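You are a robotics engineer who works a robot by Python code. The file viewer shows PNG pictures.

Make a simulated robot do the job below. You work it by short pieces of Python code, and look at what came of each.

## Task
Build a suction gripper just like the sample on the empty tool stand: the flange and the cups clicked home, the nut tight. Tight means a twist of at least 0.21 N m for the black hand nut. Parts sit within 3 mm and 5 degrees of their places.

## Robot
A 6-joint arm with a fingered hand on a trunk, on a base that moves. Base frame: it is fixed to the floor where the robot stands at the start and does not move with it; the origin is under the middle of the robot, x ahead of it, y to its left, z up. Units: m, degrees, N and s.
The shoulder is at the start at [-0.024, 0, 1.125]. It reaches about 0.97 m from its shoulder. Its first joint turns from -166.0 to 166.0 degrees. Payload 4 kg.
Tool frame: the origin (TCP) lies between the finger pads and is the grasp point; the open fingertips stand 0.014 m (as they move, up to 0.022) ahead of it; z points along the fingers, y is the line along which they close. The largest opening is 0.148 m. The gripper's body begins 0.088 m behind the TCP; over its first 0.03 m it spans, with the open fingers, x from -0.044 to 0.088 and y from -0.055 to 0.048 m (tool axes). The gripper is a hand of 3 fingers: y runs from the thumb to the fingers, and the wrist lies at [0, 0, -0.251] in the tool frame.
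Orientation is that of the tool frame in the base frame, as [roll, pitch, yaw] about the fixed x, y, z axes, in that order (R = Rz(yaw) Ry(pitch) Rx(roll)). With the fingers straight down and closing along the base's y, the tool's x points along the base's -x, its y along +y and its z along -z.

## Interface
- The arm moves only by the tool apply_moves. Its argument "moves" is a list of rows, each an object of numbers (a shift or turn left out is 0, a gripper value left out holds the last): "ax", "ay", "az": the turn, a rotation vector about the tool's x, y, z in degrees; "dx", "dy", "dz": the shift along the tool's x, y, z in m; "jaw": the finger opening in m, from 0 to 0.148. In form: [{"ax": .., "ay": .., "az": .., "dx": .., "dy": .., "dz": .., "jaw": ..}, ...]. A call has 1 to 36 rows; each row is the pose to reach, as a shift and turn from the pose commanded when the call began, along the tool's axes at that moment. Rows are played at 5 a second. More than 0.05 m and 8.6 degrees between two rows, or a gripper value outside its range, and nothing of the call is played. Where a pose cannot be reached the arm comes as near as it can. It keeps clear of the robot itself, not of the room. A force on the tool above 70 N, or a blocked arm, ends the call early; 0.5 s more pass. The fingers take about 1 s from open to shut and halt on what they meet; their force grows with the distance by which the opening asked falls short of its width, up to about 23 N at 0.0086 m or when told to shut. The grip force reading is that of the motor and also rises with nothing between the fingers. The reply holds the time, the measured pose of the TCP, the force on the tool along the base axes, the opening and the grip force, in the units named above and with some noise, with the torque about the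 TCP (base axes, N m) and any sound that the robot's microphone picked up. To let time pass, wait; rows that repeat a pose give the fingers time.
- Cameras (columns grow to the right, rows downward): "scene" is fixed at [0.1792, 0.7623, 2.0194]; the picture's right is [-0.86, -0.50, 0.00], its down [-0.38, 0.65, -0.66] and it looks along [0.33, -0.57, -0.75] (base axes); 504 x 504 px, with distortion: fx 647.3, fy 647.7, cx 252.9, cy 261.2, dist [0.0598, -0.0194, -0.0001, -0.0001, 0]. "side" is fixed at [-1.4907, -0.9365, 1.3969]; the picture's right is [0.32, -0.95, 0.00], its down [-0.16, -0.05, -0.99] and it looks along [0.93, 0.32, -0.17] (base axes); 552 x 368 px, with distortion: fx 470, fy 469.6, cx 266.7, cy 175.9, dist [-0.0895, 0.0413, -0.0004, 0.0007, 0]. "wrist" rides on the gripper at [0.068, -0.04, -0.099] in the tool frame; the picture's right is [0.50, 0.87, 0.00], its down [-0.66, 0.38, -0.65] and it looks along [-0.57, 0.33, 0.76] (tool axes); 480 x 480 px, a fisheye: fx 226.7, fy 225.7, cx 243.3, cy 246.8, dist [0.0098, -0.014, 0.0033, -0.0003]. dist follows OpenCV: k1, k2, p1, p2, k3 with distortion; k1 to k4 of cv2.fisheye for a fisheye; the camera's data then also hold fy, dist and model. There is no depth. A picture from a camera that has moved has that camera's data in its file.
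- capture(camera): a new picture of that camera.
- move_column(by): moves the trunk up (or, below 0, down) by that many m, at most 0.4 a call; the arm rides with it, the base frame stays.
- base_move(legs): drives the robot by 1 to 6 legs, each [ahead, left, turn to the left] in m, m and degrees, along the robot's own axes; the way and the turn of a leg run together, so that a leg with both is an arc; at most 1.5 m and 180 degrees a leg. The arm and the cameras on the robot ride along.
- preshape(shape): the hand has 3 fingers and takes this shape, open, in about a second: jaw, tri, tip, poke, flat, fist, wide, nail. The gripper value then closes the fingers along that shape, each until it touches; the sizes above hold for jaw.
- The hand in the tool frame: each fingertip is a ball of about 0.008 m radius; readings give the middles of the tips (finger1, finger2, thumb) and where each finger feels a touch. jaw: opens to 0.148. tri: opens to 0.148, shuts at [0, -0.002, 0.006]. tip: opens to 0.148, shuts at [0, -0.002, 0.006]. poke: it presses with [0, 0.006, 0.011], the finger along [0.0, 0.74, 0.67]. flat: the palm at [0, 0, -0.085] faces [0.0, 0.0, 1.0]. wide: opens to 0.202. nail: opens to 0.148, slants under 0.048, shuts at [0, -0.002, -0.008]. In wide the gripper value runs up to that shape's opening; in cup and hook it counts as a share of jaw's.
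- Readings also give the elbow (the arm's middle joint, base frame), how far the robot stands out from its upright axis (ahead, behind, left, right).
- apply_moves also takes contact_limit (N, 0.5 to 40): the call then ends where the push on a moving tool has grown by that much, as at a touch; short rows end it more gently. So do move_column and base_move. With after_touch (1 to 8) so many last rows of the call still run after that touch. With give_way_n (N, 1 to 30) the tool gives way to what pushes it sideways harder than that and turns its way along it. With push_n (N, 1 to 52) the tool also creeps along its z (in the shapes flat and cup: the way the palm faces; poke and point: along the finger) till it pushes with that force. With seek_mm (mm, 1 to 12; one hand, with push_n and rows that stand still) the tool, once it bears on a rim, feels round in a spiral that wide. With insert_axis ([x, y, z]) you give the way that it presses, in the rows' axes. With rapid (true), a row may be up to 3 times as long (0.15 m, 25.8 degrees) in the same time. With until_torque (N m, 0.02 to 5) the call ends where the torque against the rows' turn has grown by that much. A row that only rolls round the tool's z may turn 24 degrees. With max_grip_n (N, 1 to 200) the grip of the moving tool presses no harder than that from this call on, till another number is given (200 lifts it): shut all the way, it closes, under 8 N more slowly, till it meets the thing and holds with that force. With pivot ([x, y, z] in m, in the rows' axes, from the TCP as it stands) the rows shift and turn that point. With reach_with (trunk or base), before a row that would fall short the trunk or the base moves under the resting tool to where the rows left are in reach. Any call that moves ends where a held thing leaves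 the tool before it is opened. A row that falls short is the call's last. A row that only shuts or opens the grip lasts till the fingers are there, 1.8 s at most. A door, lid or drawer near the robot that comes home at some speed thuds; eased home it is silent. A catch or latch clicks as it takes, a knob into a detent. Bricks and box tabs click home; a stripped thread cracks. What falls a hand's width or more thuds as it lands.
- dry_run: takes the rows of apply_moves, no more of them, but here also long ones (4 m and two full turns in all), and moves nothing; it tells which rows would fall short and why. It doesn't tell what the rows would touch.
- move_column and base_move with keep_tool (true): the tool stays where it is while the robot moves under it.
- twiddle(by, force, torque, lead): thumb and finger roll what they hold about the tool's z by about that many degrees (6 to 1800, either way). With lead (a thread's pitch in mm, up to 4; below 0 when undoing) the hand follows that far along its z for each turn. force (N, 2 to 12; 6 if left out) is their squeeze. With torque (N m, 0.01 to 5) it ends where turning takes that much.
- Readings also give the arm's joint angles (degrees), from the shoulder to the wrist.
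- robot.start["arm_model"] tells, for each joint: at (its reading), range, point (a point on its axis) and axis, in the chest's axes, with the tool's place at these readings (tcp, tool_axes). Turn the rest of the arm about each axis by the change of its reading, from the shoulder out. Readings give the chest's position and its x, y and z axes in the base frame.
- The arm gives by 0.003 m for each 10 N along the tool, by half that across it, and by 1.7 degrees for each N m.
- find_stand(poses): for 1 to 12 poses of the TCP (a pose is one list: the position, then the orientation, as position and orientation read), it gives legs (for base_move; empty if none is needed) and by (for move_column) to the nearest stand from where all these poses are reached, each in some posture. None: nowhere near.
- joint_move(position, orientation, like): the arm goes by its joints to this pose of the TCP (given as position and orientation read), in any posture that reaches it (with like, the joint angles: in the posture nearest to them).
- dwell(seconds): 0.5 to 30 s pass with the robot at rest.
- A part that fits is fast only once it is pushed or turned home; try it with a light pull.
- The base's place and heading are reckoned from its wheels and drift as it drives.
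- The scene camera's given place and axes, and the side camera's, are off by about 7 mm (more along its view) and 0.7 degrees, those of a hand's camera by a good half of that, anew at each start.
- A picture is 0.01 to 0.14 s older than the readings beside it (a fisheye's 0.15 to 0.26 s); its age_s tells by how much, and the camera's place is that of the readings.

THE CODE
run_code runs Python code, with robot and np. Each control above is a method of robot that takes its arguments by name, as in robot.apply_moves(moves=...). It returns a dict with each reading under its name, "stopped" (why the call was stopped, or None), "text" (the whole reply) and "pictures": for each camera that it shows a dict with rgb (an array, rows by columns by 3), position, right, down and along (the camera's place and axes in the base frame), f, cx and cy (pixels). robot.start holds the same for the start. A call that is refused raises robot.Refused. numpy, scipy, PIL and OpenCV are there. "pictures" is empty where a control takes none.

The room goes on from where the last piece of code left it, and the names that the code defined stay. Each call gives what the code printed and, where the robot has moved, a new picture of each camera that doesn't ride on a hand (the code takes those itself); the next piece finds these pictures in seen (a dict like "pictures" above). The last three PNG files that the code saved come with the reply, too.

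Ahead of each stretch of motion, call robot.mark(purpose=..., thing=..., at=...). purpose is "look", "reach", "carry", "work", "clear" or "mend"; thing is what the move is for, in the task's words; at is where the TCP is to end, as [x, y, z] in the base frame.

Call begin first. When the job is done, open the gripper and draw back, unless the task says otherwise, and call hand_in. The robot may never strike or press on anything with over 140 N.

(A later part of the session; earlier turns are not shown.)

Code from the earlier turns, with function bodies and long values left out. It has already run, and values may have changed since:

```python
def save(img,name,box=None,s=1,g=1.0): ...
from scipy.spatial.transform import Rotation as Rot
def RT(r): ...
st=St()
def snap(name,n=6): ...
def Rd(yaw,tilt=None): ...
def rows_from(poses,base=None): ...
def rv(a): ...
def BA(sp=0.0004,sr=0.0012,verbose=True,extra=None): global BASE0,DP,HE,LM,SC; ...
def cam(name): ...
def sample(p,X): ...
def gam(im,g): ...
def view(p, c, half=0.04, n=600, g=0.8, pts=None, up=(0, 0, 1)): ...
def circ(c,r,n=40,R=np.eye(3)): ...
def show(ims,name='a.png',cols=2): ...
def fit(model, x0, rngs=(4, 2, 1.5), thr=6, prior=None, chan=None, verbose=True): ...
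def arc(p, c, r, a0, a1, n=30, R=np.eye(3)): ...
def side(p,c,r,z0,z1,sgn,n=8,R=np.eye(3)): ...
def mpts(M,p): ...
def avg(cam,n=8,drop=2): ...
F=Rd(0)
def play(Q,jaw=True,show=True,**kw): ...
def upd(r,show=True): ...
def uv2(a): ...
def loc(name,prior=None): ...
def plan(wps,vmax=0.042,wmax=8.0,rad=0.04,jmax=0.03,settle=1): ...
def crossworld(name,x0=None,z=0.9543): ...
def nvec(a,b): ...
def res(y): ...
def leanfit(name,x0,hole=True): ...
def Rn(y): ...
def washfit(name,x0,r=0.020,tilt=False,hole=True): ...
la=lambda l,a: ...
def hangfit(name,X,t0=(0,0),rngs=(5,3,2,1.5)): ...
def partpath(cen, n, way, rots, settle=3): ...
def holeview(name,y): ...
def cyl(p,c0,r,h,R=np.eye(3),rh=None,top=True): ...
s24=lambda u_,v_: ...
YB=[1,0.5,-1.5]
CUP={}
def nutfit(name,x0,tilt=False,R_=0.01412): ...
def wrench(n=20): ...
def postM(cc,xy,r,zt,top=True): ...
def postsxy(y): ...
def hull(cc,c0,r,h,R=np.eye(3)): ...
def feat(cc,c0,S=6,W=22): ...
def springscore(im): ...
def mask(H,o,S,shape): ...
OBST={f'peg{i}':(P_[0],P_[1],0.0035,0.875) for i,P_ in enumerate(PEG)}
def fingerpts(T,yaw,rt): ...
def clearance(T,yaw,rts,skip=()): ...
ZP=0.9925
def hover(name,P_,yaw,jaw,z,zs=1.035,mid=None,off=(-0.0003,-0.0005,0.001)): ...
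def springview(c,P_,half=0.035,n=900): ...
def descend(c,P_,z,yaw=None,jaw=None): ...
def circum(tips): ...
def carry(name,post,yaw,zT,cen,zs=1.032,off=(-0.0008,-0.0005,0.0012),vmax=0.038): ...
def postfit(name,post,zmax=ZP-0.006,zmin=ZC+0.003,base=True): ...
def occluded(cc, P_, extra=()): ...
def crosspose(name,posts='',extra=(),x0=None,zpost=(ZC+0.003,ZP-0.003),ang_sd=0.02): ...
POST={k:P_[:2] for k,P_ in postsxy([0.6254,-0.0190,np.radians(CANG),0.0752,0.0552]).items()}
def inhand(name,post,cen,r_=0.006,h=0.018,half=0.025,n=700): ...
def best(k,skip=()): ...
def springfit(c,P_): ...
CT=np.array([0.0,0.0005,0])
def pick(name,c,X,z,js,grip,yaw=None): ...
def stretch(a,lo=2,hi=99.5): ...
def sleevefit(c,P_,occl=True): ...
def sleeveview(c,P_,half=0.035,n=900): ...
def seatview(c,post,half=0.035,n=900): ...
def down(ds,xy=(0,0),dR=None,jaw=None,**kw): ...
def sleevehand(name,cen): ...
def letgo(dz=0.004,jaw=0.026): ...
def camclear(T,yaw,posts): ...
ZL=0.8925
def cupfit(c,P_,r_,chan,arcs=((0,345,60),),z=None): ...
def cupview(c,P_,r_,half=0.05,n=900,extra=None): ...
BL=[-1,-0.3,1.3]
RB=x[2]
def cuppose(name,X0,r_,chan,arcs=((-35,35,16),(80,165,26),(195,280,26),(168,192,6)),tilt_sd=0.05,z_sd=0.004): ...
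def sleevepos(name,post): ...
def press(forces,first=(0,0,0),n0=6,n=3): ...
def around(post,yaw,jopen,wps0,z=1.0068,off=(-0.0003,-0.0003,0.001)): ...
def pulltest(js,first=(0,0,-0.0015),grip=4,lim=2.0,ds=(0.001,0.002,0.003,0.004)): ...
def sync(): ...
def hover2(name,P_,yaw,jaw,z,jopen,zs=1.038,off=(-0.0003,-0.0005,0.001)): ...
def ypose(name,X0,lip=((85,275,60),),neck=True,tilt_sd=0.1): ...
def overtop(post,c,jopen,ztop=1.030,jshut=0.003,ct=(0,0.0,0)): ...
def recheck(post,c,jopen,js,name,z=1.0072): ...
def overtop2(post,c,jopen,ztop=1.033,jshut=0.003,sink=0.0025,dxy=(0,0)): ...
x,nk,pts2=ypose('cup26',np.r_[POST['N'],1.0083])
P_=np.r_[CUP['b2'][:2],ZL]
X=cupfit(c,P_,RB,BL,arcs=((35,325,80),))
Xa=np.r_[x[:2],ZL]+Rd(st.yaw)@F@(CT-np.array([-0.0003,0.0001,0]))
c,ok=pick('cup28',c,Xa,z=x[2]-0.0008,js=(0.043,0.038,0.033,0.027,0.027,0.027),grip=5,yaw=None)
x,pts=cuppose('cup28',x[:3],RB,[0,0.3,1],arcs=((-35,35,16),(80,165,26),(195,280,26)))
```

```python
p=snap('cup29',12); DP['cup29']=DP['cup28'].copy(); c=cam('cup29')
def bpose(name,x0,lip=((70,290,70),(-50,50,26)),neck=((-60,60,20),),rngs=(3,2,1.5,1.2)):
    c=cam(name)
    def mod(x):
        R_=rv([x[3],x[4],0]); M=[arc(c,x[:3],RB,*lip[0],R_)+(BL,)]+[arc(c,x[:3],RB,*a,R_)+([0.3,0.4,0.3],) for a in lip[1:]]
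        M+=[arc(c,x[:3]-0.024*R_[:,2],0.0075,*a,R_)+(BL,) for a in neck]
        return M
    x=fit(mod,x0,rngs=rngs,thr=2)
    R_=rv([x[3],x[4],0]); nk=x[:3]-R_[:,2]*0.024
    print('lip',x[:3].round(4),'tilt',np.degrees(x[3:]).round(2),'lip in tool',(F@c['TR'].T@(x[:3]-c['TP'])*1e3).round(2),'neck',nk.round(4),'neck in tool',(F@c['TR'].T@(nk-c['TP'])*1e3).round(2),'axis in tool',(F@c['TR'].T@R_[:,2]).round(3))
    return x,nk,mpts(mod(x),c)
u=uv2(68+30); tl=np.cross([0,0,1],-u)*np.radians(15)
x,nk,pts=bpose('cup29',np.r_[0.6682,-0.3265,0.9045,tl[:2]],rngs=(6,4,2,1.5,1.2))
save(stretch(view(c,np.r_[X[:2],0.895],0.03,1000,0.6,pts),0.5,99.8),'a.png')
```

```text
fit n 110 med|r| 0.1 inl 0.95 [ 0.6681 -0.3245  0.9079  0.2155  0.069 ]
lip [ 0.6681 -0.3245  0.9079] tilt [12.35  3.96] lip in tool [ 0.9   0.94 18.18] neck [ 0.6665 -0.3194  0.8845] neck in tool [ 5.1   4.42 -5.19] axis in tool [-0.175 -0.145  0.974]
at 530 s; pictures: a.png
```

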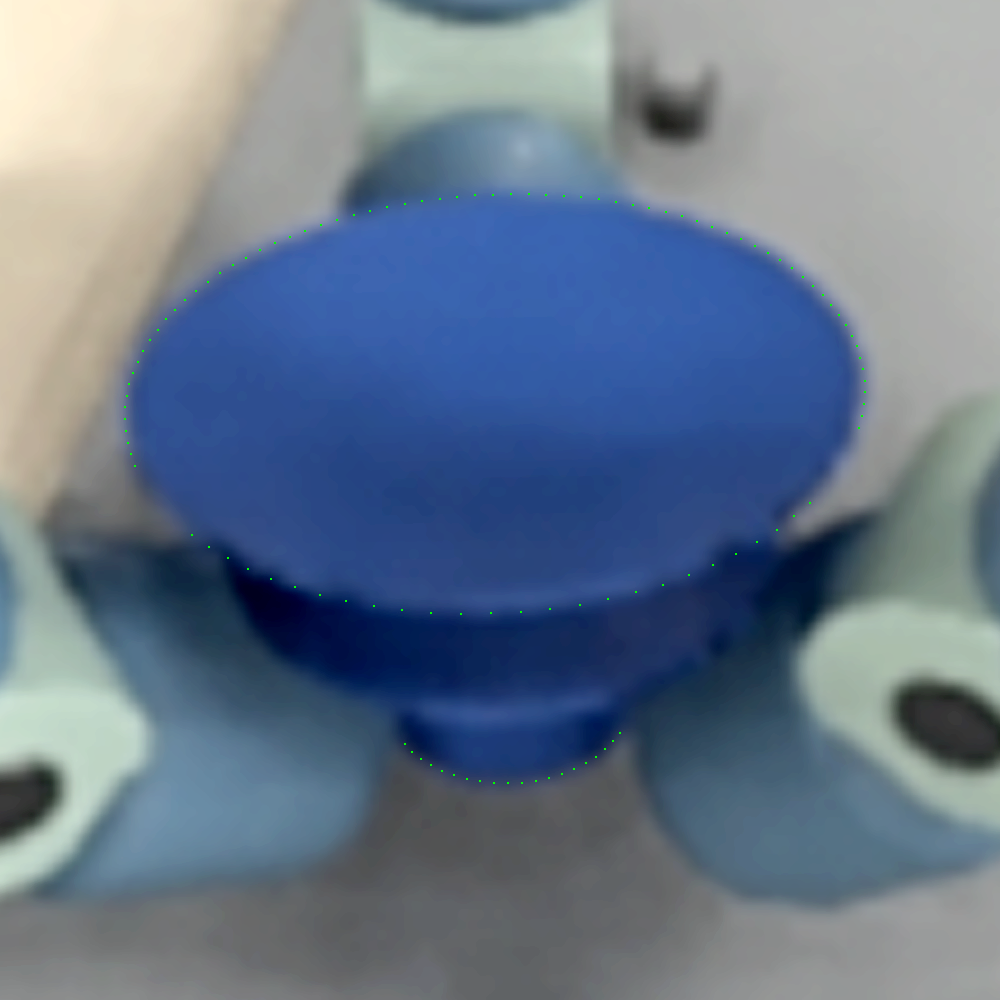

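```python
del OBST['b2']
R_=rv([x[3],x[4],0]); a_t=c['TR'].T@R_[:,2]; n_t=c['TR'].T@(nk-c['TP'])
yaw=60; a_w=Rd(yaw)@a_t; ax=np.cross(a_w,[0,0,1]); ang=np.arcsin(np.linalg.norm(ax)); ax/=np.linalg.norm(ax)
RF=Rot.from_rotvec(ax*ang).as_matrix()@Rd(yaw); print(np.degrees(ang),RF@a_t)
POST['R']=np.array([0.6182,-0.0945])
T=np.r_[POST['R'],ZP+0.010]-RF@n_t+[-0.0005,-0.0002,0.0012]; print(T)
p0=st.cmd[0].copy(); y0=st.yaw; j=st.jaw
Q0=np.array([[*(p0+[0,0,d]),y0,j] for d in (0.003,0.011)])
sv=st.cmd; st.cmd=(Q0[-1,:3],Rd(y0))
Q=plan([(np.r_[p0[:2],0.945],y0,j),(np.array([0.632,-0.165,1.030]),yaw+2,j),(np.r_[T[:2],1.034],yaw,j),(T,yaw,j)],vmax=0.028,rad=0.02,settle=3); st.cmd=sv
Q=np.vstack([Q0,Q]); s=np.clip((np.arange(len(Q))-3)/(len(Q)-10),0,1); s=s*s*(3-2*s)
poses=[(q[:3],Rot.from_rotvec(ax*ang*k).as_matrix()@Rd(q[3]),None) for q,k in zip(Q,s)]
print(len(Q)); d=robot.dry_run(moves=rows_from(poses)); print(d['text'][:300])
assert 'every row is in reach' in d['text']
robot.mark(purpose='carry',thing='blue cup',at=[float(T[0]),float(T[1]),float(T[2]-0.015)])
r=robot.apply_moves(moves=rows_from(poses)); upd(r)
st.cmd=(poses[-1][0],poses[-1][1]) if not r['stopped'] else RT(r); st.yaw=yaw
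p=snap('cup30',10); c=loc('cup30')
lip0=c['TP']+c['TR']@(n_t+0.024*a_t); aw=c['TR']@a_t
x,nk,pts=bpose('cup30',np.r_[lip0,-aw[1],aw[0]],rngs=(5,3,2,1.5,1.2))
save(stretch(view(c,np.r_[POST['R'],1.0],0.04,1000,0.6,pts),0.5,99.8),'a.png')
```

```text
13.133274079748537 [ 0. -0.  1.]
[ 0.6188 -0.1     1.0103]
18
every row is in reach
fingertips at the last pose, as now bent (base frame): [[0.631, -0.094, 1.005], [0.617, -0.117, 1.01], [0.602, -0.093, 1.003]]
clock 533.5 | positi [0.6181, -0.1003, 1.009] | orient [171.4, 9.8, 59.4] | force [0.3, -0.1, -1.2] | moment [0.0, 0.03, 0.01] | grippe 0.0271 | finger 0.8
    {'mean force': [0.16, 0.18, -0.05]}
PICTURE CHANGED during capture 32.48148148148149
loc cup30 ['Ba', 'Sa', 'Sd', 'T1', 'T4'] maxres 0.17 DP [-0.7 -1.  -0.5] sd [0.31 0.29 0.26] TP [ 0.6174 -0.1005  1.0092] rpy [171.33   9.62  59.38]
fit n 115 med|r| 0.17 inl 0.9 [ 0.6177 -0.0971  1.0222  0.1159 -0.066 ]
lip [ 0.6177 -0.0971  1.0222] tilt [ 6.64 -3.78] lip in tool [ 0.85 -0.48 13.51] neck [ 0.6192 -0.0943  0.9985] neck in tool [ 7.97  3.02 -9.14] axis in tool [-0.297 -0.146  0.944]
at 534 s; pictures: scene, side, a.png
```

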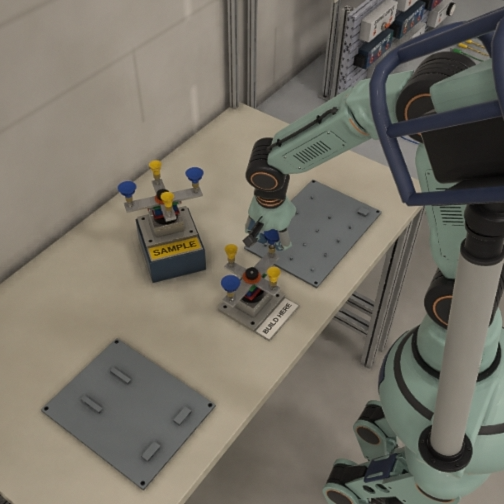

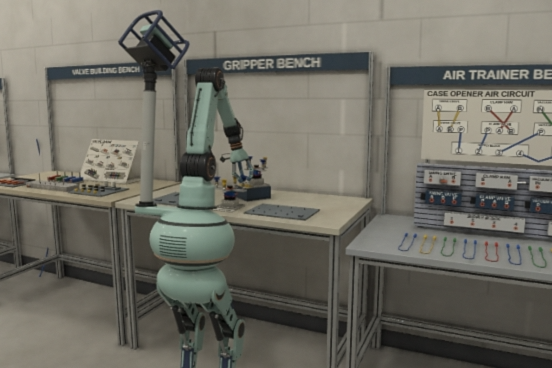

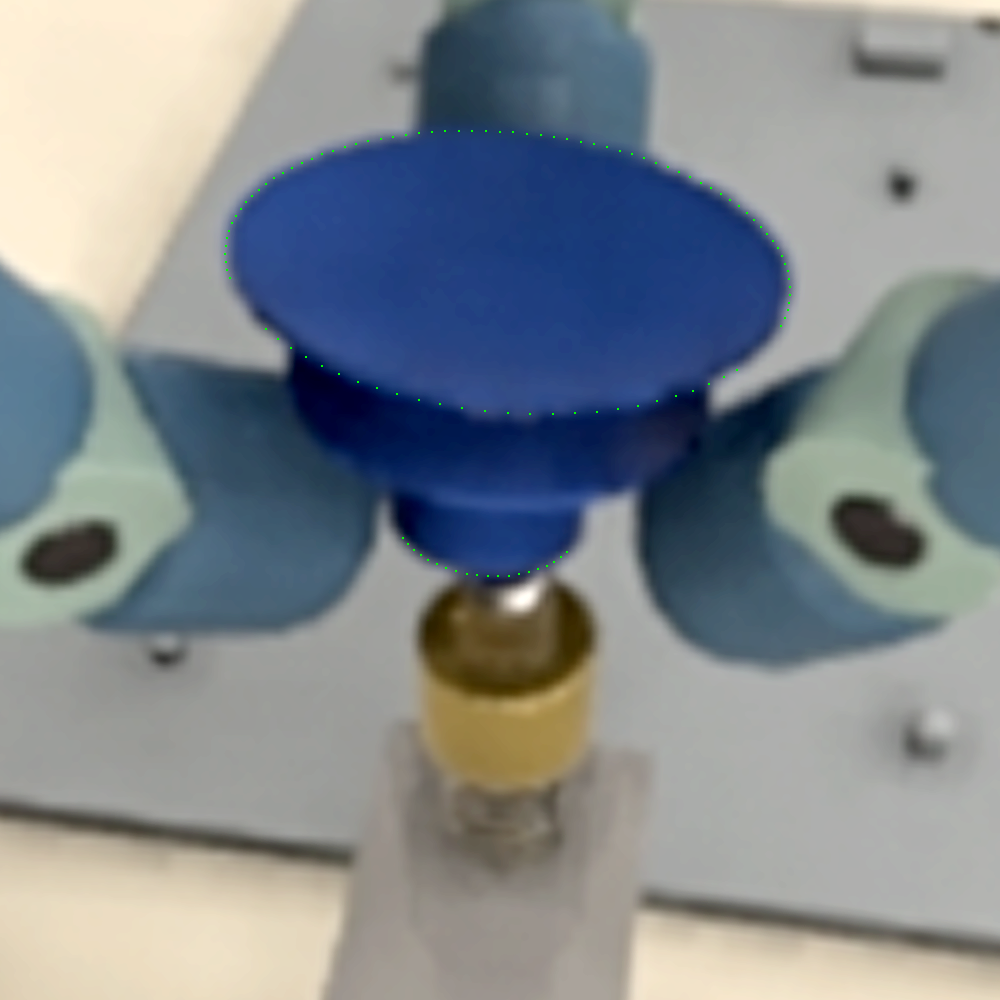

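```python
p=snap('cup31',12); c=loc('cup31')
x,nk,pts=bpose('cup31',x,rngs=(3,2,1.5,1.2))
def sleevepos2(name,post):
    c=cam(name)
    mod=lambda x:[arc(c,[x[0],x[1],x[2]],0.0076,-70,70,24),side(c,[x[0],x[1],x[2]],0.0076,0.002,0.010,1,8),side(c,[x[0],x[1],x[2]],0.0076,0.002,0.010,-1,8)]
    x=fit(mod,np.r_[POST[post],0.9723],rngs=(2.5,1.5,1.2),thr=4,chan=YB,prior=lambda x:(x[2]-0.9723)/0.0002); return x,mpts(mod(x),c)
sx,pts3=sleevepos2('cup31','R')
y,PP,pts4=crosspose('cup31','',extra=[(x[:3],0.022),(np.r_[POST['N'],1.003],0.018),(np.r_[POST['F'],1.003],0.018),(np.r_[POST['L'],1.008],0.022)]); print(PP['R'])
print(st.r['fingertips'])
save(stretch(view(c,np.r_[POST['R'],0.995],0.03,1000,0.6,np.vstack([pts,pts3,circ(np.r_[sx[:2],ZP],0.0028,16)])),0.5,99.8),'a.png')
```

```text
loc cup31 ['Ba', 'Sa', 'Sd', 'T1', 'T4'] maxres 0.17 DP [-0.7 -1.  -0.5] sd [0.31 0.29 0.26] TP [ 0.6174 -0.1005  1.0091] rpy [171.32   9.62  59.38]
fit n 115 med|r| 0.19 inl 0.86 [ 0.6177 -0.0971  1.0222  0.115  -0.0656]
lip [ 0.6177 -0.0971  1.0222] tilt [ 6.59 -3.76] lip in tool [ 0.84 -0.51 13.51] neck [ 0.6192 -0.0943  0.9985] neck in tool [ 7.94  3.   -9.15] axis in tool [-0.296 -0.146  0.944]
fit n 41 med|r| 0.19 inl 0.9 [ 0.6174 -0.0938  0.9723]
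fit n 82 med|r| 0.36 inl 0.63 [ 0.6253 -0.0192  1.4702]
cross [-0.1  -0.43] 84.24
[ 0.6177 -0.0941]
[[0.0189, 0.0105, 0.005], [-0.0178, 0.0097, 0.0048], [-0.0005, -0.02, 0.006]]
at 534 s; pictures: a.png
```

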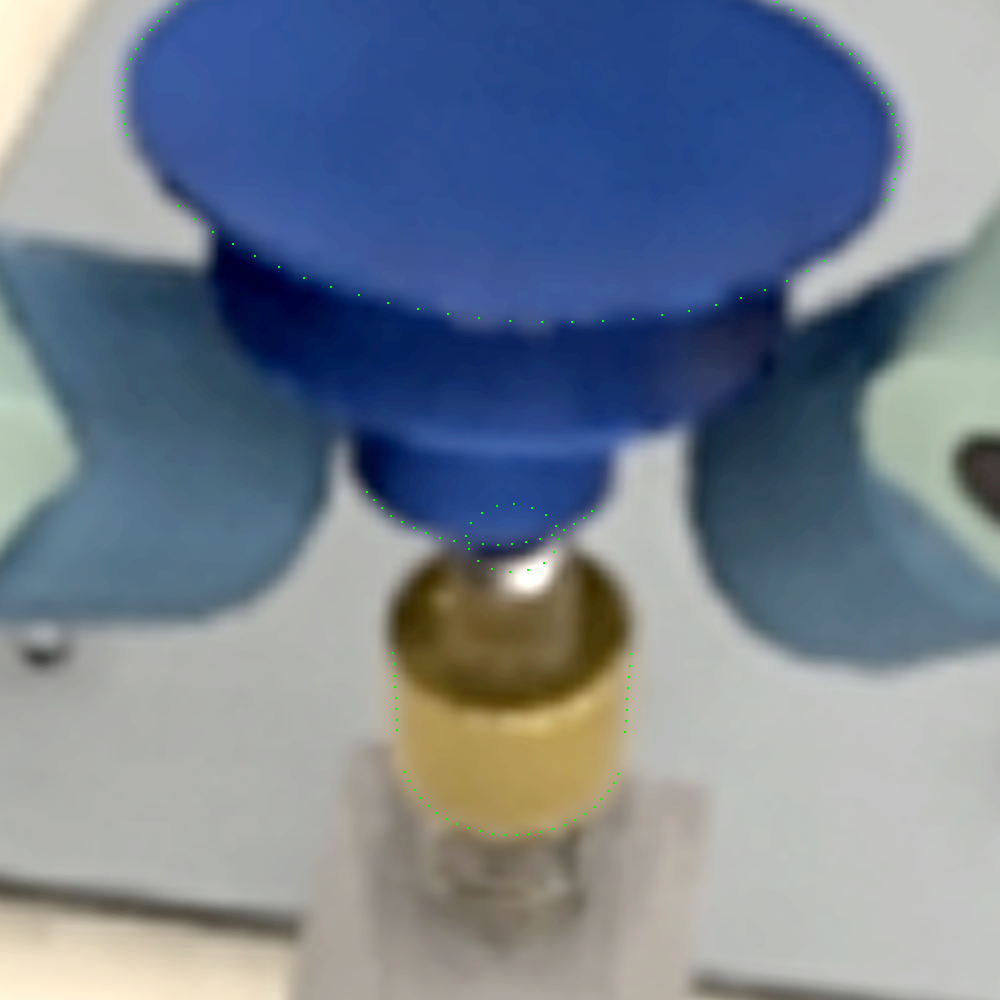

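```python
POST['R']=np.array([0.6175,-0.0940])
def about(pivot,rot,d,fr):
    p0,R0=st.cmd; poses=[]
    for k in fr:
        Rk=rv(np.array(rot)*k); poses.append((pivot+Rk@(p0-pivot)+np.array(d)*k,Rk@R0,None))
    r=robot.apply_moves(moves=rows_from(poses)); upd(r); st.cmd=poses[-1][:2] if not r['stopped'] else RT(r); return r
piv=nk+(st.cmd[0]-c['TP'])
r=about(piv,[-x[3]*0.85,-x[4]*0.85,0],np.r_[POST['R']-nk[:2],-0.003],(0.25,0.6,0.9,1,1,1))
p=snap('cup32',12); c=loc('cup32')
x,nk,pts=bpose('cup32',np.r_[POST['R'],ZP+0.027,0.015,-0.01],rngs=(4,3,2,1.5,1.2))
sx,pts3=sleevepos2('cup32','R')
save(stretch(view(c,np.r_[POST['R'],0.998],0.033,1000,0.6,np.vstack([pts,pts3])),0.5,99.8),'a.png')
```

```text
clock 535.0 | positi [0.6173, -0.0993, 1.0082] | orient [171.2, 16.0, 59.2] | force [-0.6, 0.3, 0.5] | moment [0.0, -0.02, 0.02] | grippe 0.0272 | finger 1.4
    {'mean force': [0.0, -0.39, -0.11]}
loc cup32 ['Ba', 'Sa', 'Sd', 'T1', 'T4'] maxres 0.19 DP [-0.6 -1.9 -0.8] sd [0.3  0.28 0.26] TP [ 0.6158 -0.0995  1.0071] rpy [171.2   15.78  59.27]
fit n 114 med|r| 0.2 inl 0.88 [ 0.6172 -0.095   1.019   0.0639 -0.0274]
lip [ 0.6172 -0.095   1.019 ] tilt [ 3.66 -1.57] lip in tool [ 1.16 -0.94 12.78] neck [ 0.6179 -0.0935  0.9951] neck in tool [ 9.26  2.73 -9.51] axis in tool [-0.337 -0.153  0.929]
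fit n 41 med|r| 0.14 inl 0.93 [ 0.6176 -0.0937  0.9724]
at 535 s; pictures: scene, side, a.png
```

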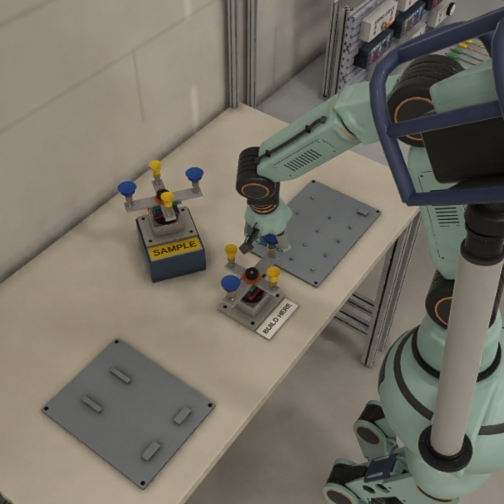

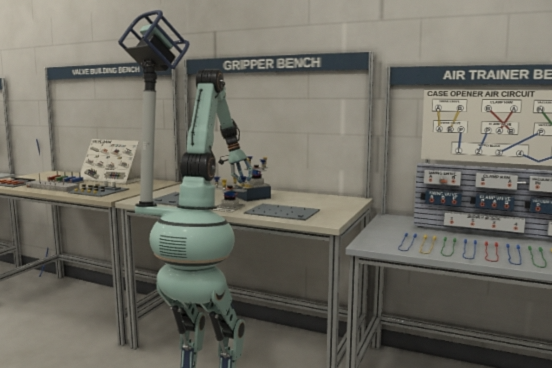

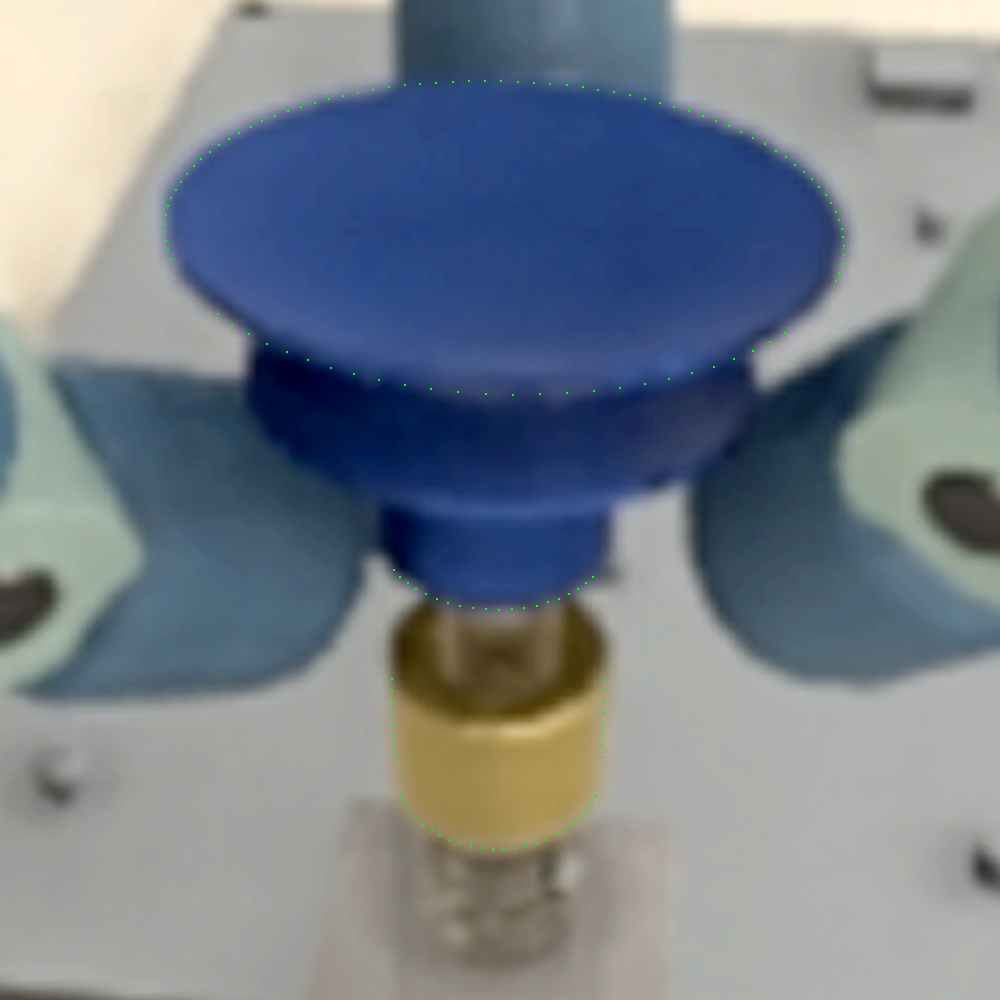

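```python
robot.mark(purpose='work',thing='blue cup',at=[float(v) for v in st.cmd[0]-[0,0,0.009]])
r=down([0.0012,0.003,0.005,0.007,0.009],(-0.0002,-0.0001),contact_limit=2.5)
p=snap('cup33',12); c=loc('cup33')
x,nk,pts=bpose('cup33',np.r_[POST['R'],1.011,0.03,-0.01],rngs=(5,3,2,1.5,1.2))
sx,pts3=sleevepos2('cup33','R')
save(stretch(view(c,np.r_[POST['R'],0.995],0.033,1000,0.6,np.vstack([pts,pts3])),0.5,99.8),'a.png')
```

```text
clock 536.3 | positi [0.6162, -0.0989, 0.9984] | orient [171.2, 16.0, 59.2] | force [0.3, 0.1, 0.0] | moment [-0.01, -0.01, 0.01] | grippe 0.0271 | finger 1.5
loc cup33 ['Ba', 'Sa', 'T1', 'T4'] maxres 0.30 DP [ 0.2 -0.7  0.2] sd [0.35 0.26 0.26] TP [ 0.6157 -0.0995  0.9993] rpy [171.21  15.72  59.24]
fit n 114 med|r| 0.19 inl 0.91 [ 0.6171 -0.0947  1.0115  0.0134 -0.0367]
lip [ 0.6171 -0.0947  1.0115] tilt [ 0.77 -2.1 ] lip in tool [ 1.34 -0.74 13.14] neck [ 0.618  -0.0944  0.9876] neck in tool [ 8.54  2.17 -9.57] axis in tool [-0.3   -0.121  0.946]
fit n 40 med|r| 0.19 inl 0.88 [ 0.6176 -0.0937  0.9724]
at 536 s; pictures: scene, side, a.png
```

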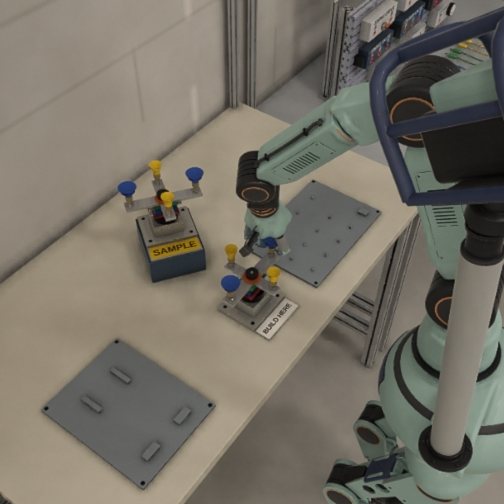

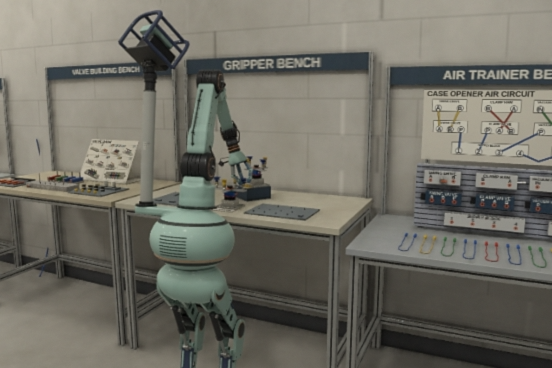

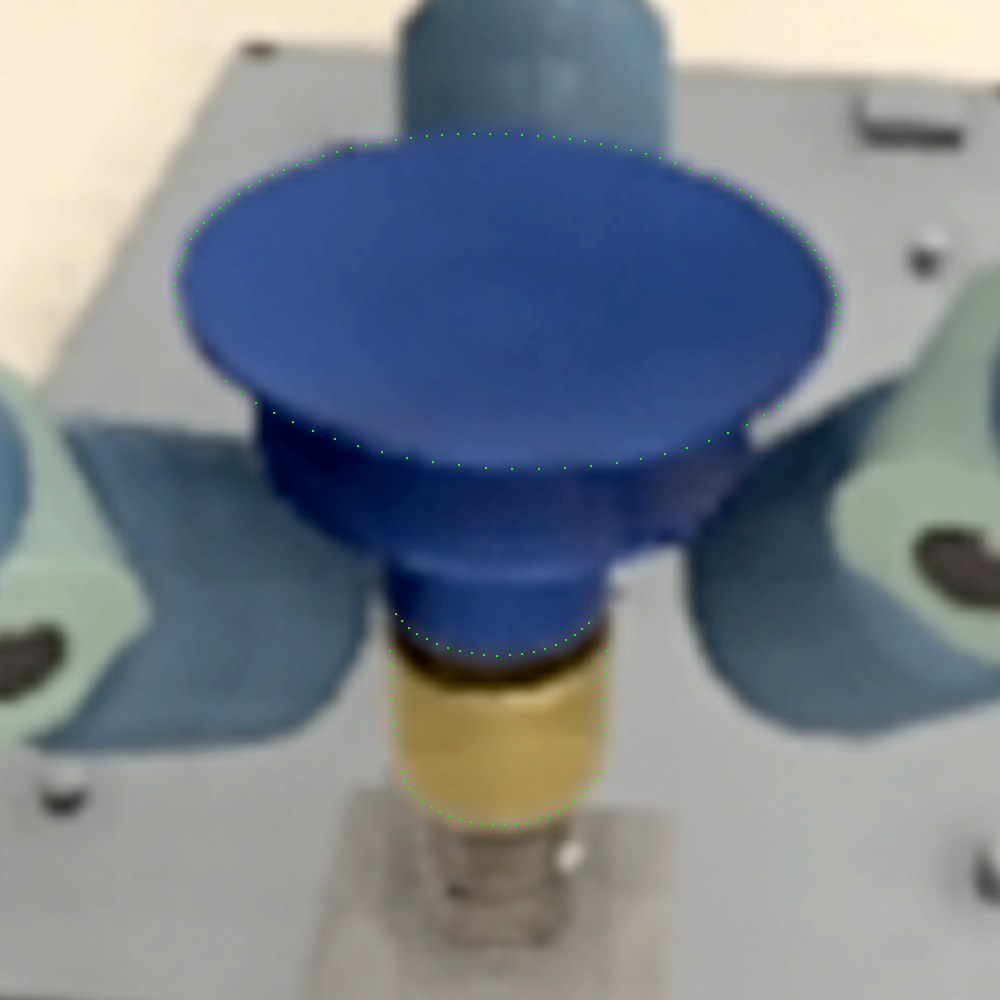

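```python
POST['R']=np.array([0.6177,-0.0941])
p0,R0=st.cmd; off=p0-c['TP']; yaw=60; R1=Rd(yaw); dr=Rot.from_matrix(R1@R0.T).as_rotvec(); print(np.degrees(dr),off)
off=np.array([off[0]*0.5,off[1]*0.5,0.001])
def P(k,z): return np.r_[p0[:2]*(1-k)+(POST['R']+off[:2])*k,z]
spec=[(0,p0[2]-0.0005,0.036),(0.05,p0[2],0.047),(0.35,p0[2]+0.001,0.052),(0.7,p0[2]+0.004,0.052),(1,1.012,0.052),(1,1.024,0.052),(1,1.032,0.050),(1,1.034,0.036),(1,1.034,0.018),(1,1.034,0.004),(1,1.034,0.004)]
poses=[(P(k,z),rv(dr*k)@R0,j) for k,z,j in spec]
robot.mark(purpose='work',thing='blue cup',at=[float(POST['R'][0]),float(POST['R'][1]),1.023])
r=robot.apply_moves(moves=rows_from(poses)); upd(r); st.cmd=poses[-1][:2] if not r['stopped'] else RT(r); st.yaw=yaw; st.jaw=0.004
p=snap('cup34',8); c=loc('cup34'); print(circum(r['fingertips']))
save(view(c,np.r_[POST['R'],1.003],0.04,900,0.6,circ(np.r_[POST['R'],1.0105],RB,48)),'a.png')
```

```text
[18.5372 -0.9733 -0.4696] [ 0.0017  0.0009 -0.0004]
clock 540.9 | positi [0.6177, -0.0942, 1.0338] | orient [179.8, -0.2, 60.0] | force [0.2, -0.4, -0.1] | moment [-0.01, 0.0, -0.03] | grippe 0.0059 | finger 0.1
    {'mean force': [-0.19, -0.05, -0.01]}
loc cup34 ['Ba', 'Bb', 'Bc', 'Bd', 'Sa', 'Sd', 'T1', 'T4'] maxres 0.22 DP [-1.  -0.1 -0.1] sd [0.26 0.35 0.23] TP [ 0.6169 -0.0941  1.0331] rpy [179.87  -0.54  60.12]
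(array([ 0.0008, -0.    ]), np.float64(0.007914005089658059), np.float64(-0.004033333333333333))
at 541 s; pictures: scene, side, a.png
```

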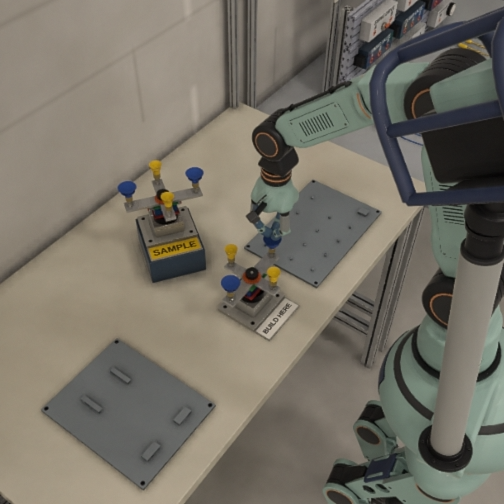

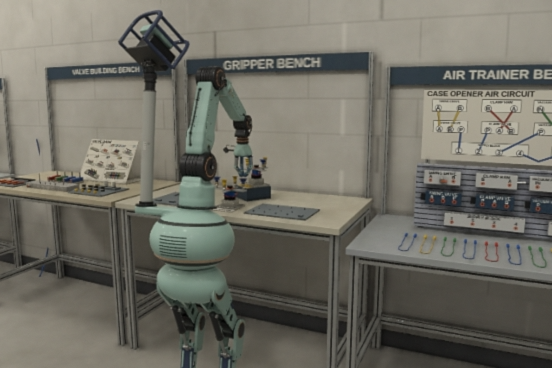

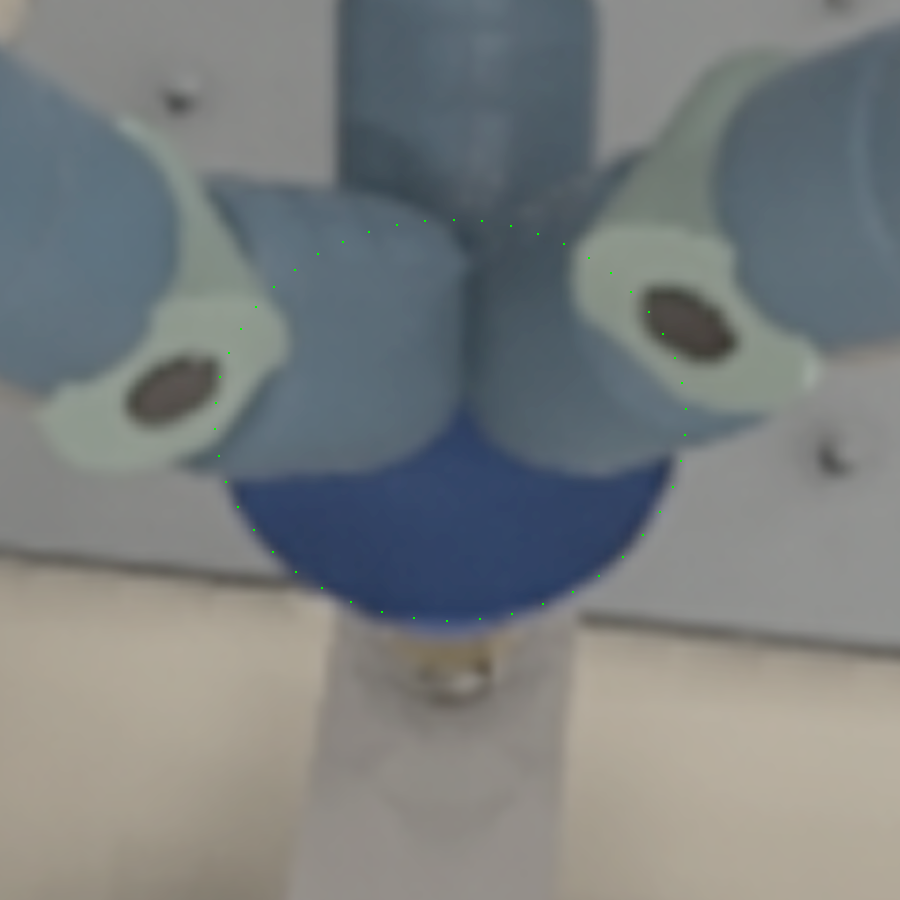

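```python
r=press((3,4,5,6,7.5),first=(0.0005,0.0,-0.007),n0=6,n=2)
p=snap('cup35',8); c=loc('cup35')
save(view(c,np.r_[POST['R'],1.003],0.04,900,0.6,circ(np.r_[POST['R'],1.0083],RB,48)),'a.png')
```

```text
3 N: 542.3 [0.6183, -0.0938, 1.0237] [-0.7, 0.2, 2.3] [-0.11, -0.32, 1.33] snap None
loc cup35 ['Ba', 'Bb', 'Bc', 'Bd', 'Sa', 'Sd', 'T1', 'T4'] maxres 0.22 DP [-1.2 -0.2 -0.2] sd [0.24 0.32 0.22] TP [ 0.6172 -0.0944  1.0225] rpy [179.86  -0.54  60.11]
at 542 s; pictures: scene, side, a.png
```

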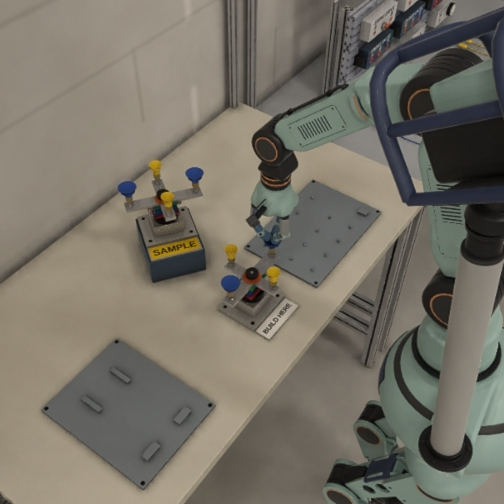

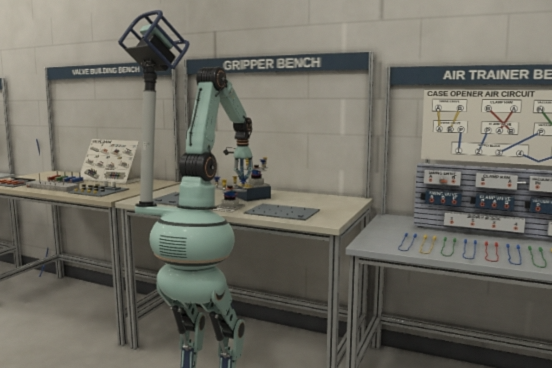

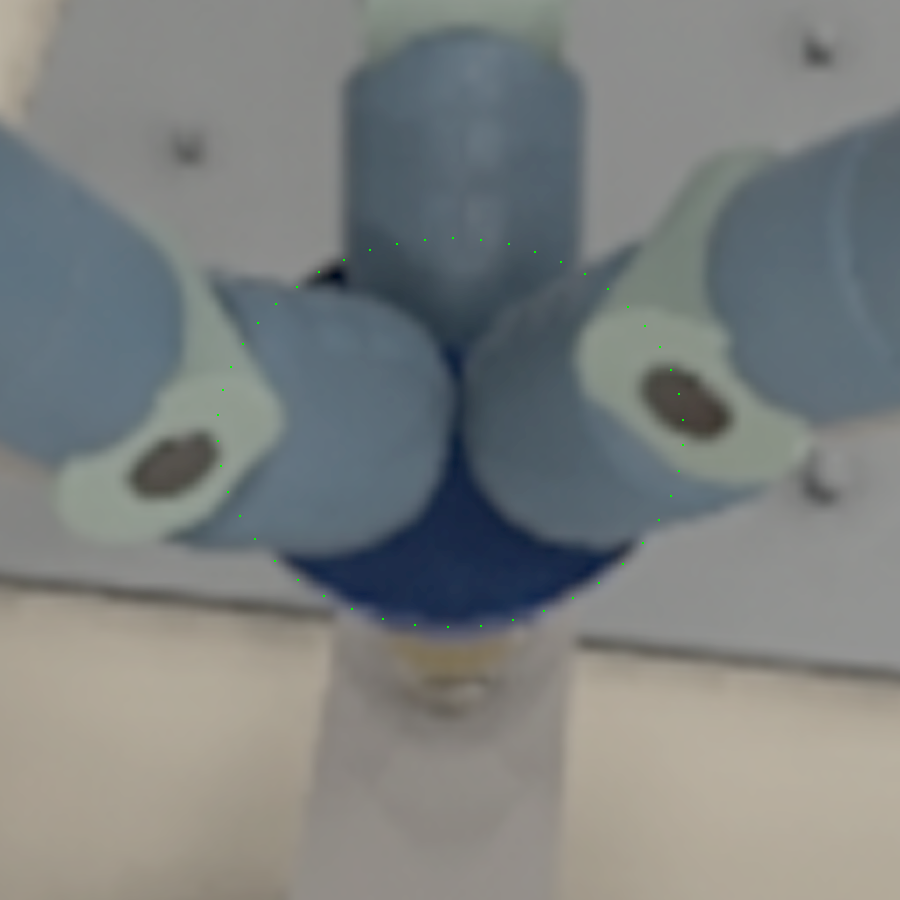

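```python
robot.mark(purpose='work',thing='blue cup',at=[float(POST['R'][0]),float(POST['R'][1]),1.008])
r=recheck('R',c,0.049,(0.043,0.038,0.033,0.029,0.029),'cup36',z=1.0075)
p=snap('cup36',10); c=loc('cup36'); x,pts=cuppose('cup36',np.r_[POST['R'],1.0083],RB,BL,arcs=((85,275,70),),tilt_sd=0.02)
show([view(c,np.r_[POST['R'],0.995],0.035,700,0.6,pts),view(c,np.r_[0.625,-0.03,0.97],0.11,700,0.6)])
```

```text
clock 545.7 | positi [0.6172, -0.093, 1.0081] | orient [-179.7, 0.3, 60.2] | force [-0.6, -0.5, -1.6] | moment [-0.01, 0.01, 0.0] | grippe 0.0364 | finger 2.8
    {'mean force': [-0.18, -0.22, -0.26], 'touch': [[0.0154, 0.0089, 0.0027], [-0.0175, 0.0086, 0.0031], [-0.0014, -0.019, 0.0028]]}
clock 546.8 | positi [0.6185, -0.0932, 1.0087] | orient [-179.7, 0.3, 60.2] | force [-0.2, -0.8, -0.8] | moment [0.01, -0.02, 0.0] | grippe 0.0351 | finger 3.4
    {'touch': [[0.0164, 0.0093, 0.0037], [-0.0176, 0.0089, 0.0028], [-0.001, -0.0193, 0.0034]]}
   STOP: stopped in row 3: the force on the tool changed by as much as was asked; the commanded pose now lies on the row's line, as far along as the tool got
loc cup36 ['Ba', 'Bb', 'Bc', 'Bd', 'Sa', 'Sd', 'T4'] maxres 0.19 DP [-0.8 -0.2 -0.6] sd [0.2  0.3  0.19] TP [ 0.6179 -0.0941  1.0072] rpy [-179.85   -0.16   60.12]
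fit n 70 med|r| 0.11 inl 0.96 [ 0.6175 -0.0954  1.0074  0.0012 -0.0029]
lip [ 0.6175 -0.0954  1.0074] tilt [ 0.07 -0.17] in tool [-1.29 -0.28  0.24] neck [ 0.6176 -0.0954  0.9834]
at 547 s; pictures: scene, side, a.png
```

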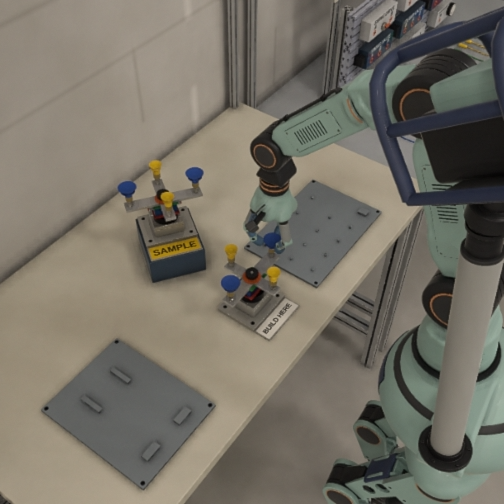

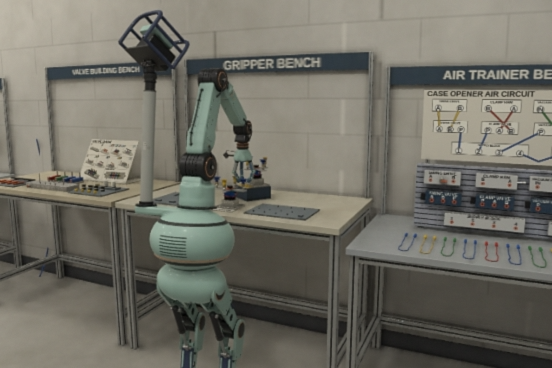

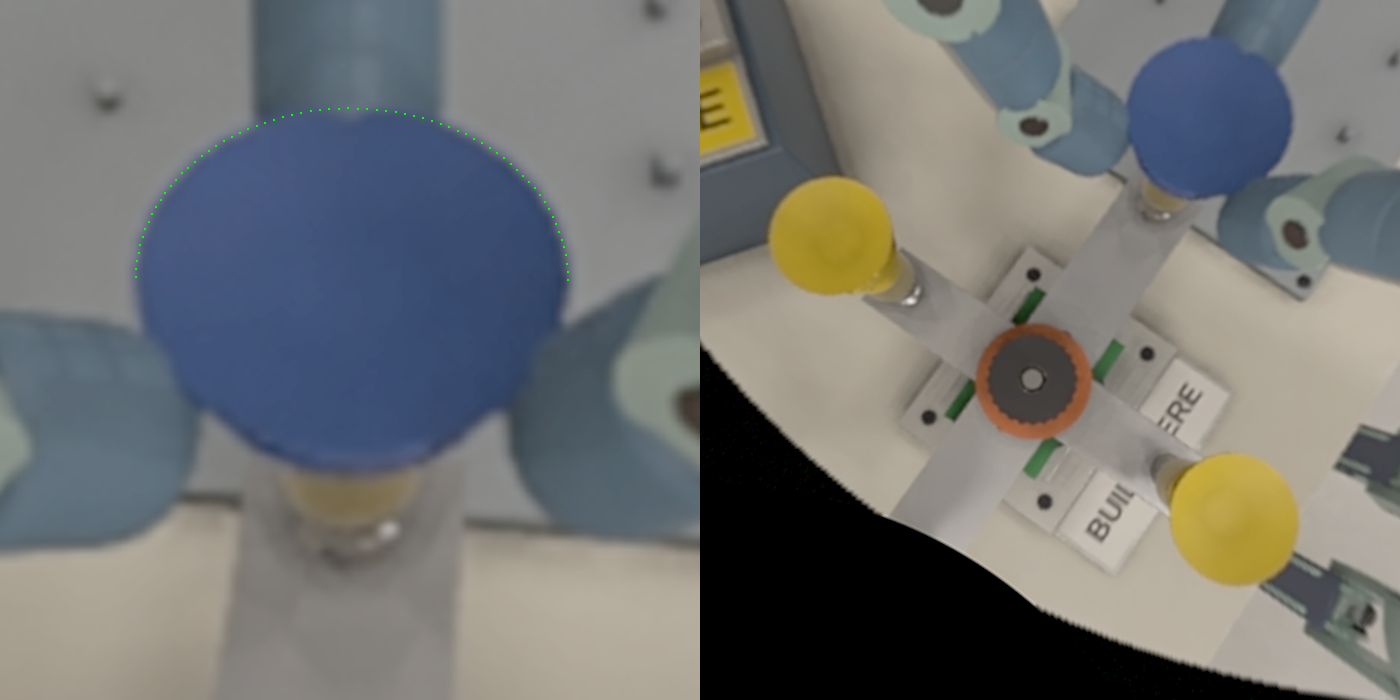

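```python
def nutphase(nm):
    c=cam(nm); y,PP,_=crosspose(nm,'',extra=[(np.r_[POST[k],1.005],0.022) for k in 'LRFN'] if nm.startswith('cup') else [])
    def mod(x): return [arc(c,[x[0],x[1],0.9705],x[2],0,355,72)]
    xn=fit(mod,[0.6253,-0.0192,0.0122],rngs=(3,2,2),thr=3,chan=[1,0,-1],verbose=False)
    a=np.radians(np.arange(0,360,0.5)); prof=[]
    for rr in (xn[2]-0.0005,xn[2],xn[2]+0.0005):
        P_=np.c_[xn[0]+rr*np.cos(a),xn[1]+rr*np.sin(a),0*a+0.9700]; s=sample(c,P_[None])[0].astype(float); prof.append(s[:,0]-s[:,2]*0.5)
    v=np.mean(prof,0); Fq=np.fft.rfft(v-v.mean()); k=np.abs(Fq[15:45]).argmax()+15
    ph=(-np.degrees(np.angle(Fq[k]))/k)%(360/k); print(nm,'nut',xn.round(4),'teeth',k,'amp',round(abs(Fq[k])/360,2),'phase',round(ph,2),'cross',round(np.degrees(y[2]),2))
    t=np.linspace(-0.022,0.022,450); A,B=np.meshgrid(t,t); return gam(sample(c,np.dstack([xn[0]+A,xn[1]-B,0*A+0.9705])),0.55)
show([nutphase(n) for n in ('s20','s22','v21','cup34','cup35','cup36')],cols=3)
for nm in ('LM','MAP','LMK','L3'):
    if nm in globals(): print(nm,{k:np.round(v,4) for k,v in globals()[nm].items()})
```

```text
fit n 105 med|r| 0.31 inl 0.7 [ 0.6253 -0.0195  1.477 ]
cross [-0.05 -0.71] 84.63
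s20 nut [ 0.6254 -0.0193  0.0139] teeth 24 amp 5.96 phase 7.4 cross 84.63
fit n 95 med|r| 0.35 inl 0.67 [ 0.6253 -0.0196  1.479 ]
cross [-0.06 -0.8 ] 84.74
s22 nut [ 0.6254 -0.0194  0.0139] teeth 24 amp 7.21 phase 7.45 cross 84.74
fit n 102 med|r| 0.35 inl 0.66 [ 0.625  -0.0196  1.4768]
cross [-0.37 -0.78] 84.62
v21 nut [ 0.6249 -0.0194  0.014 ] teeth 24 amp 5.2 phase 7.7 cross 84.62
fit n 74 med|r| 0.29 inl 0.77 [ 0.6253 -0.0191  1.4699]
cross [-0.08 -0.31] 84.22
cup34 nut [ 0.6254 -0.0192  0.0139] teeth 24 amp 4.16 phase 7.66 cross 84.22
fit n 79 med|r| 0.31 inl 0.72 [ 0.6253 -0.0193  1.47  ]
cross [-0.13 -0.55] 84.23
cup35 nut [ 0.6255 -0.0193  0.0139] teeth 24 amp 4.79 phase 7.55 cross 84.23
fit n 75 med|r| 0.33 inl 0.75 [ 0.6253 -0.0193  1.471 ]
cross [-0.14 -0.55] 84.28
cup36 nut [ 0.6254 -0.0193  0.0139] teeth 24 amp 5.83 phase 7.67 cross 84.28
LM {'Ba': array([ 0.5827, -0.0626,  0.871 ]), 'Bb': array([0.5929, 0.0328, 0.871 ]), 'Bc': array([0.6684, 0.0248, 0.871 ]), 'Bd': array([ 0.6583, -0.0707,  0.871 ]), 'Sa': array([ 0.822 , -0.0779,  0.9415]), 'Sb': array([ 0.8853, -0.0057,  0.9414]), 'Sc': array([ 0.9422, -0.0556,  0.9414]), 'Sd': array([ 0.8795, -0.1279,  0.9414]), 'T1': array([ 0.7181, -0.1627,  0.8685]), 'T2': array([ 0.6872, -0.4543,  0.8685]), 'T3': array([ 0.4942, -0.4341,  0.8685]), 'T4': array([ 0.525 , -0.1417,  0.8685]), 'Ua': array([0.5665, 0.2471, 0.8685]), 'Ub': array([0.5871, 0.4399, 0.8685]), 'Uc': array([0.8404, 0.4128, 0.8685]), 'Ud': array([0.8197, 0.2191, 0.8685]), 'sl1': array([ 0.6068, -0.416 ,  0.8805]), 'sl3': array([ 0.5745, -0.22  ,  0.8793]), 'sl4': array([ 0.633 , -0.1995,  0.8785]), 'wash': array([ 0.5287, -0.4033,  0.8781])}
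at 547 s; pictures: a.png
```

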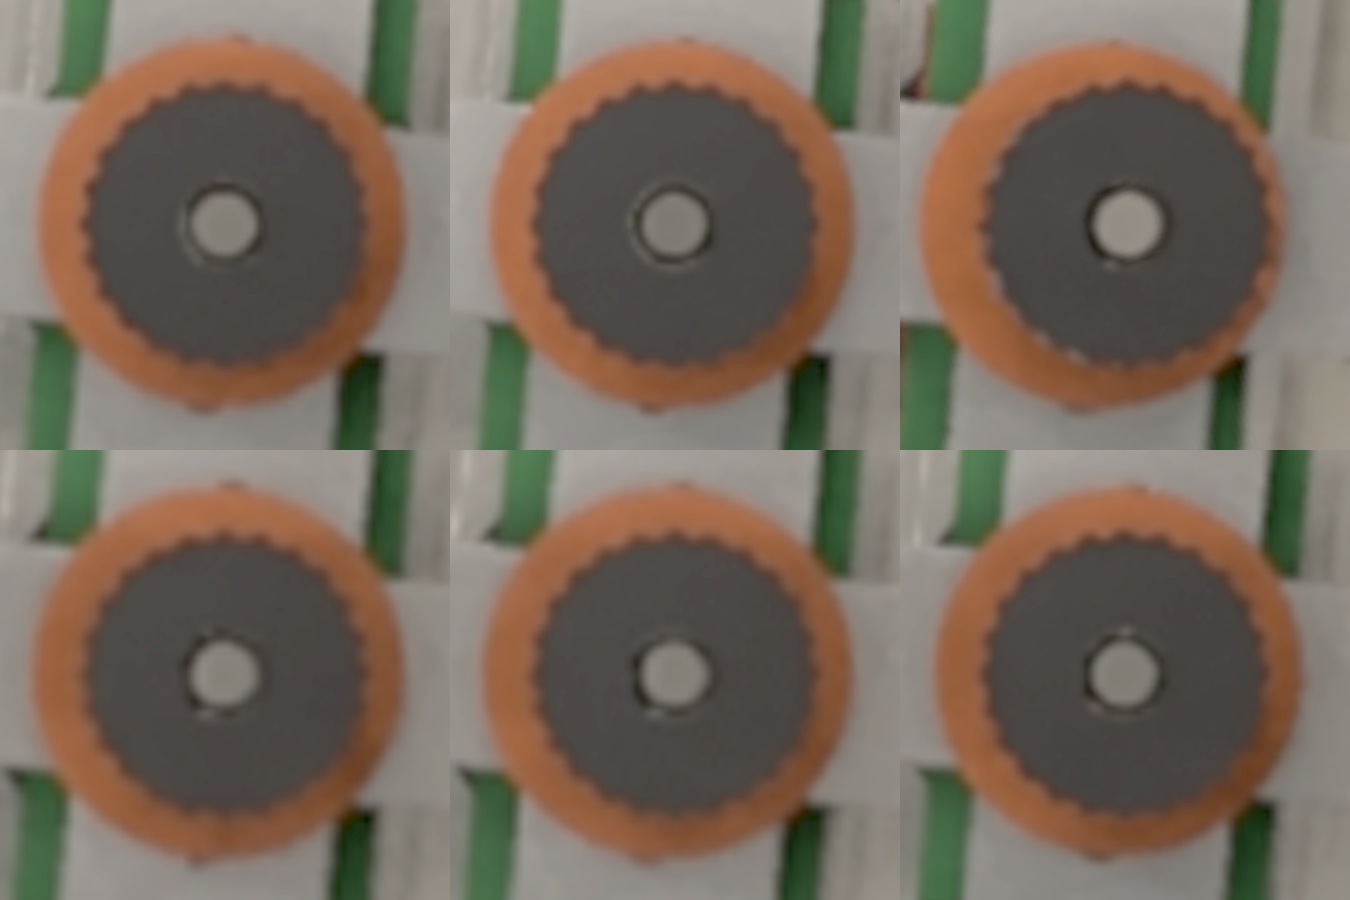

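```python
sync(); p0=st.cmd[0].copy(); y0=st.yaw
Tend=np.array([0.545,-0.085,1.150])
robot.mark(purpose='clear',thing='suction gripper',at=[float(v) for v in Tend])
Q0=np.array([[*p0,y0,0.046],[*(p0+[0,0,0.002]),y0,0.054]])
sv=st.cmd; st.cmd=(Q0[-1,:3],Rd(y0)); st.jaw=0.054
Q=plan([(np.r_[p0[:2],1.075],y0,0.062),(Tend,y0,0.10)],vmax=0.04,rad=0.025,settle=3); st.cmd=sv
Q=np.vstack([Q0,Q]); d=robot.dry_run(moves=rows_from([(q[:3],Rd(q[3]),q[4]) for q in Q])); print(d['text'][:80])
assert 'every row is in reach' in d['text']
r=play(Q,max_grip_n=200)
p=snap('fin1',12); c=loc('fin1'); sc=avg('scene',16); sd=avg('side',16)
show([view(sc,np.r_[0.625,-0.019,0.95],0.12,700,0.7),view(sc,np.r_[0.882,-0.067,1.02],0.12,700,0.7),view(c,np.r_[0.625,-0.019,0.96],0.12,700,0.6),view(sd,np.r_[0.75,-0.04,0.98],0.22,700,0.7)])
```

```text
every row is in reach
fingertips at the last pose, as now bent (base frame): [[0
clock 549.0 | positi [0.543, -0.0847, 1.1495] | orient [179.9, -0.1, 60.2] | force [0.7, 0.2, -0.1] | moment [0.0, -0.01, -0.01] | grippe 0.0982 | finger 0.1
    {'mean force': [0.2, -0.35, 0.36]}
loc fin1 ['Ba', 'Bb', 'Sa', 'Sb', 'Sd', 'T4'] maxres 0.19 DP [-1.1  0.8  0.5] sd [0.62 0.75 0.6 ] TP [ 0.5437 -0.0851  1.1483] rpy [179.76  -0.44  60.06]
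at 549 s; pictures: scene, side, a.png
```

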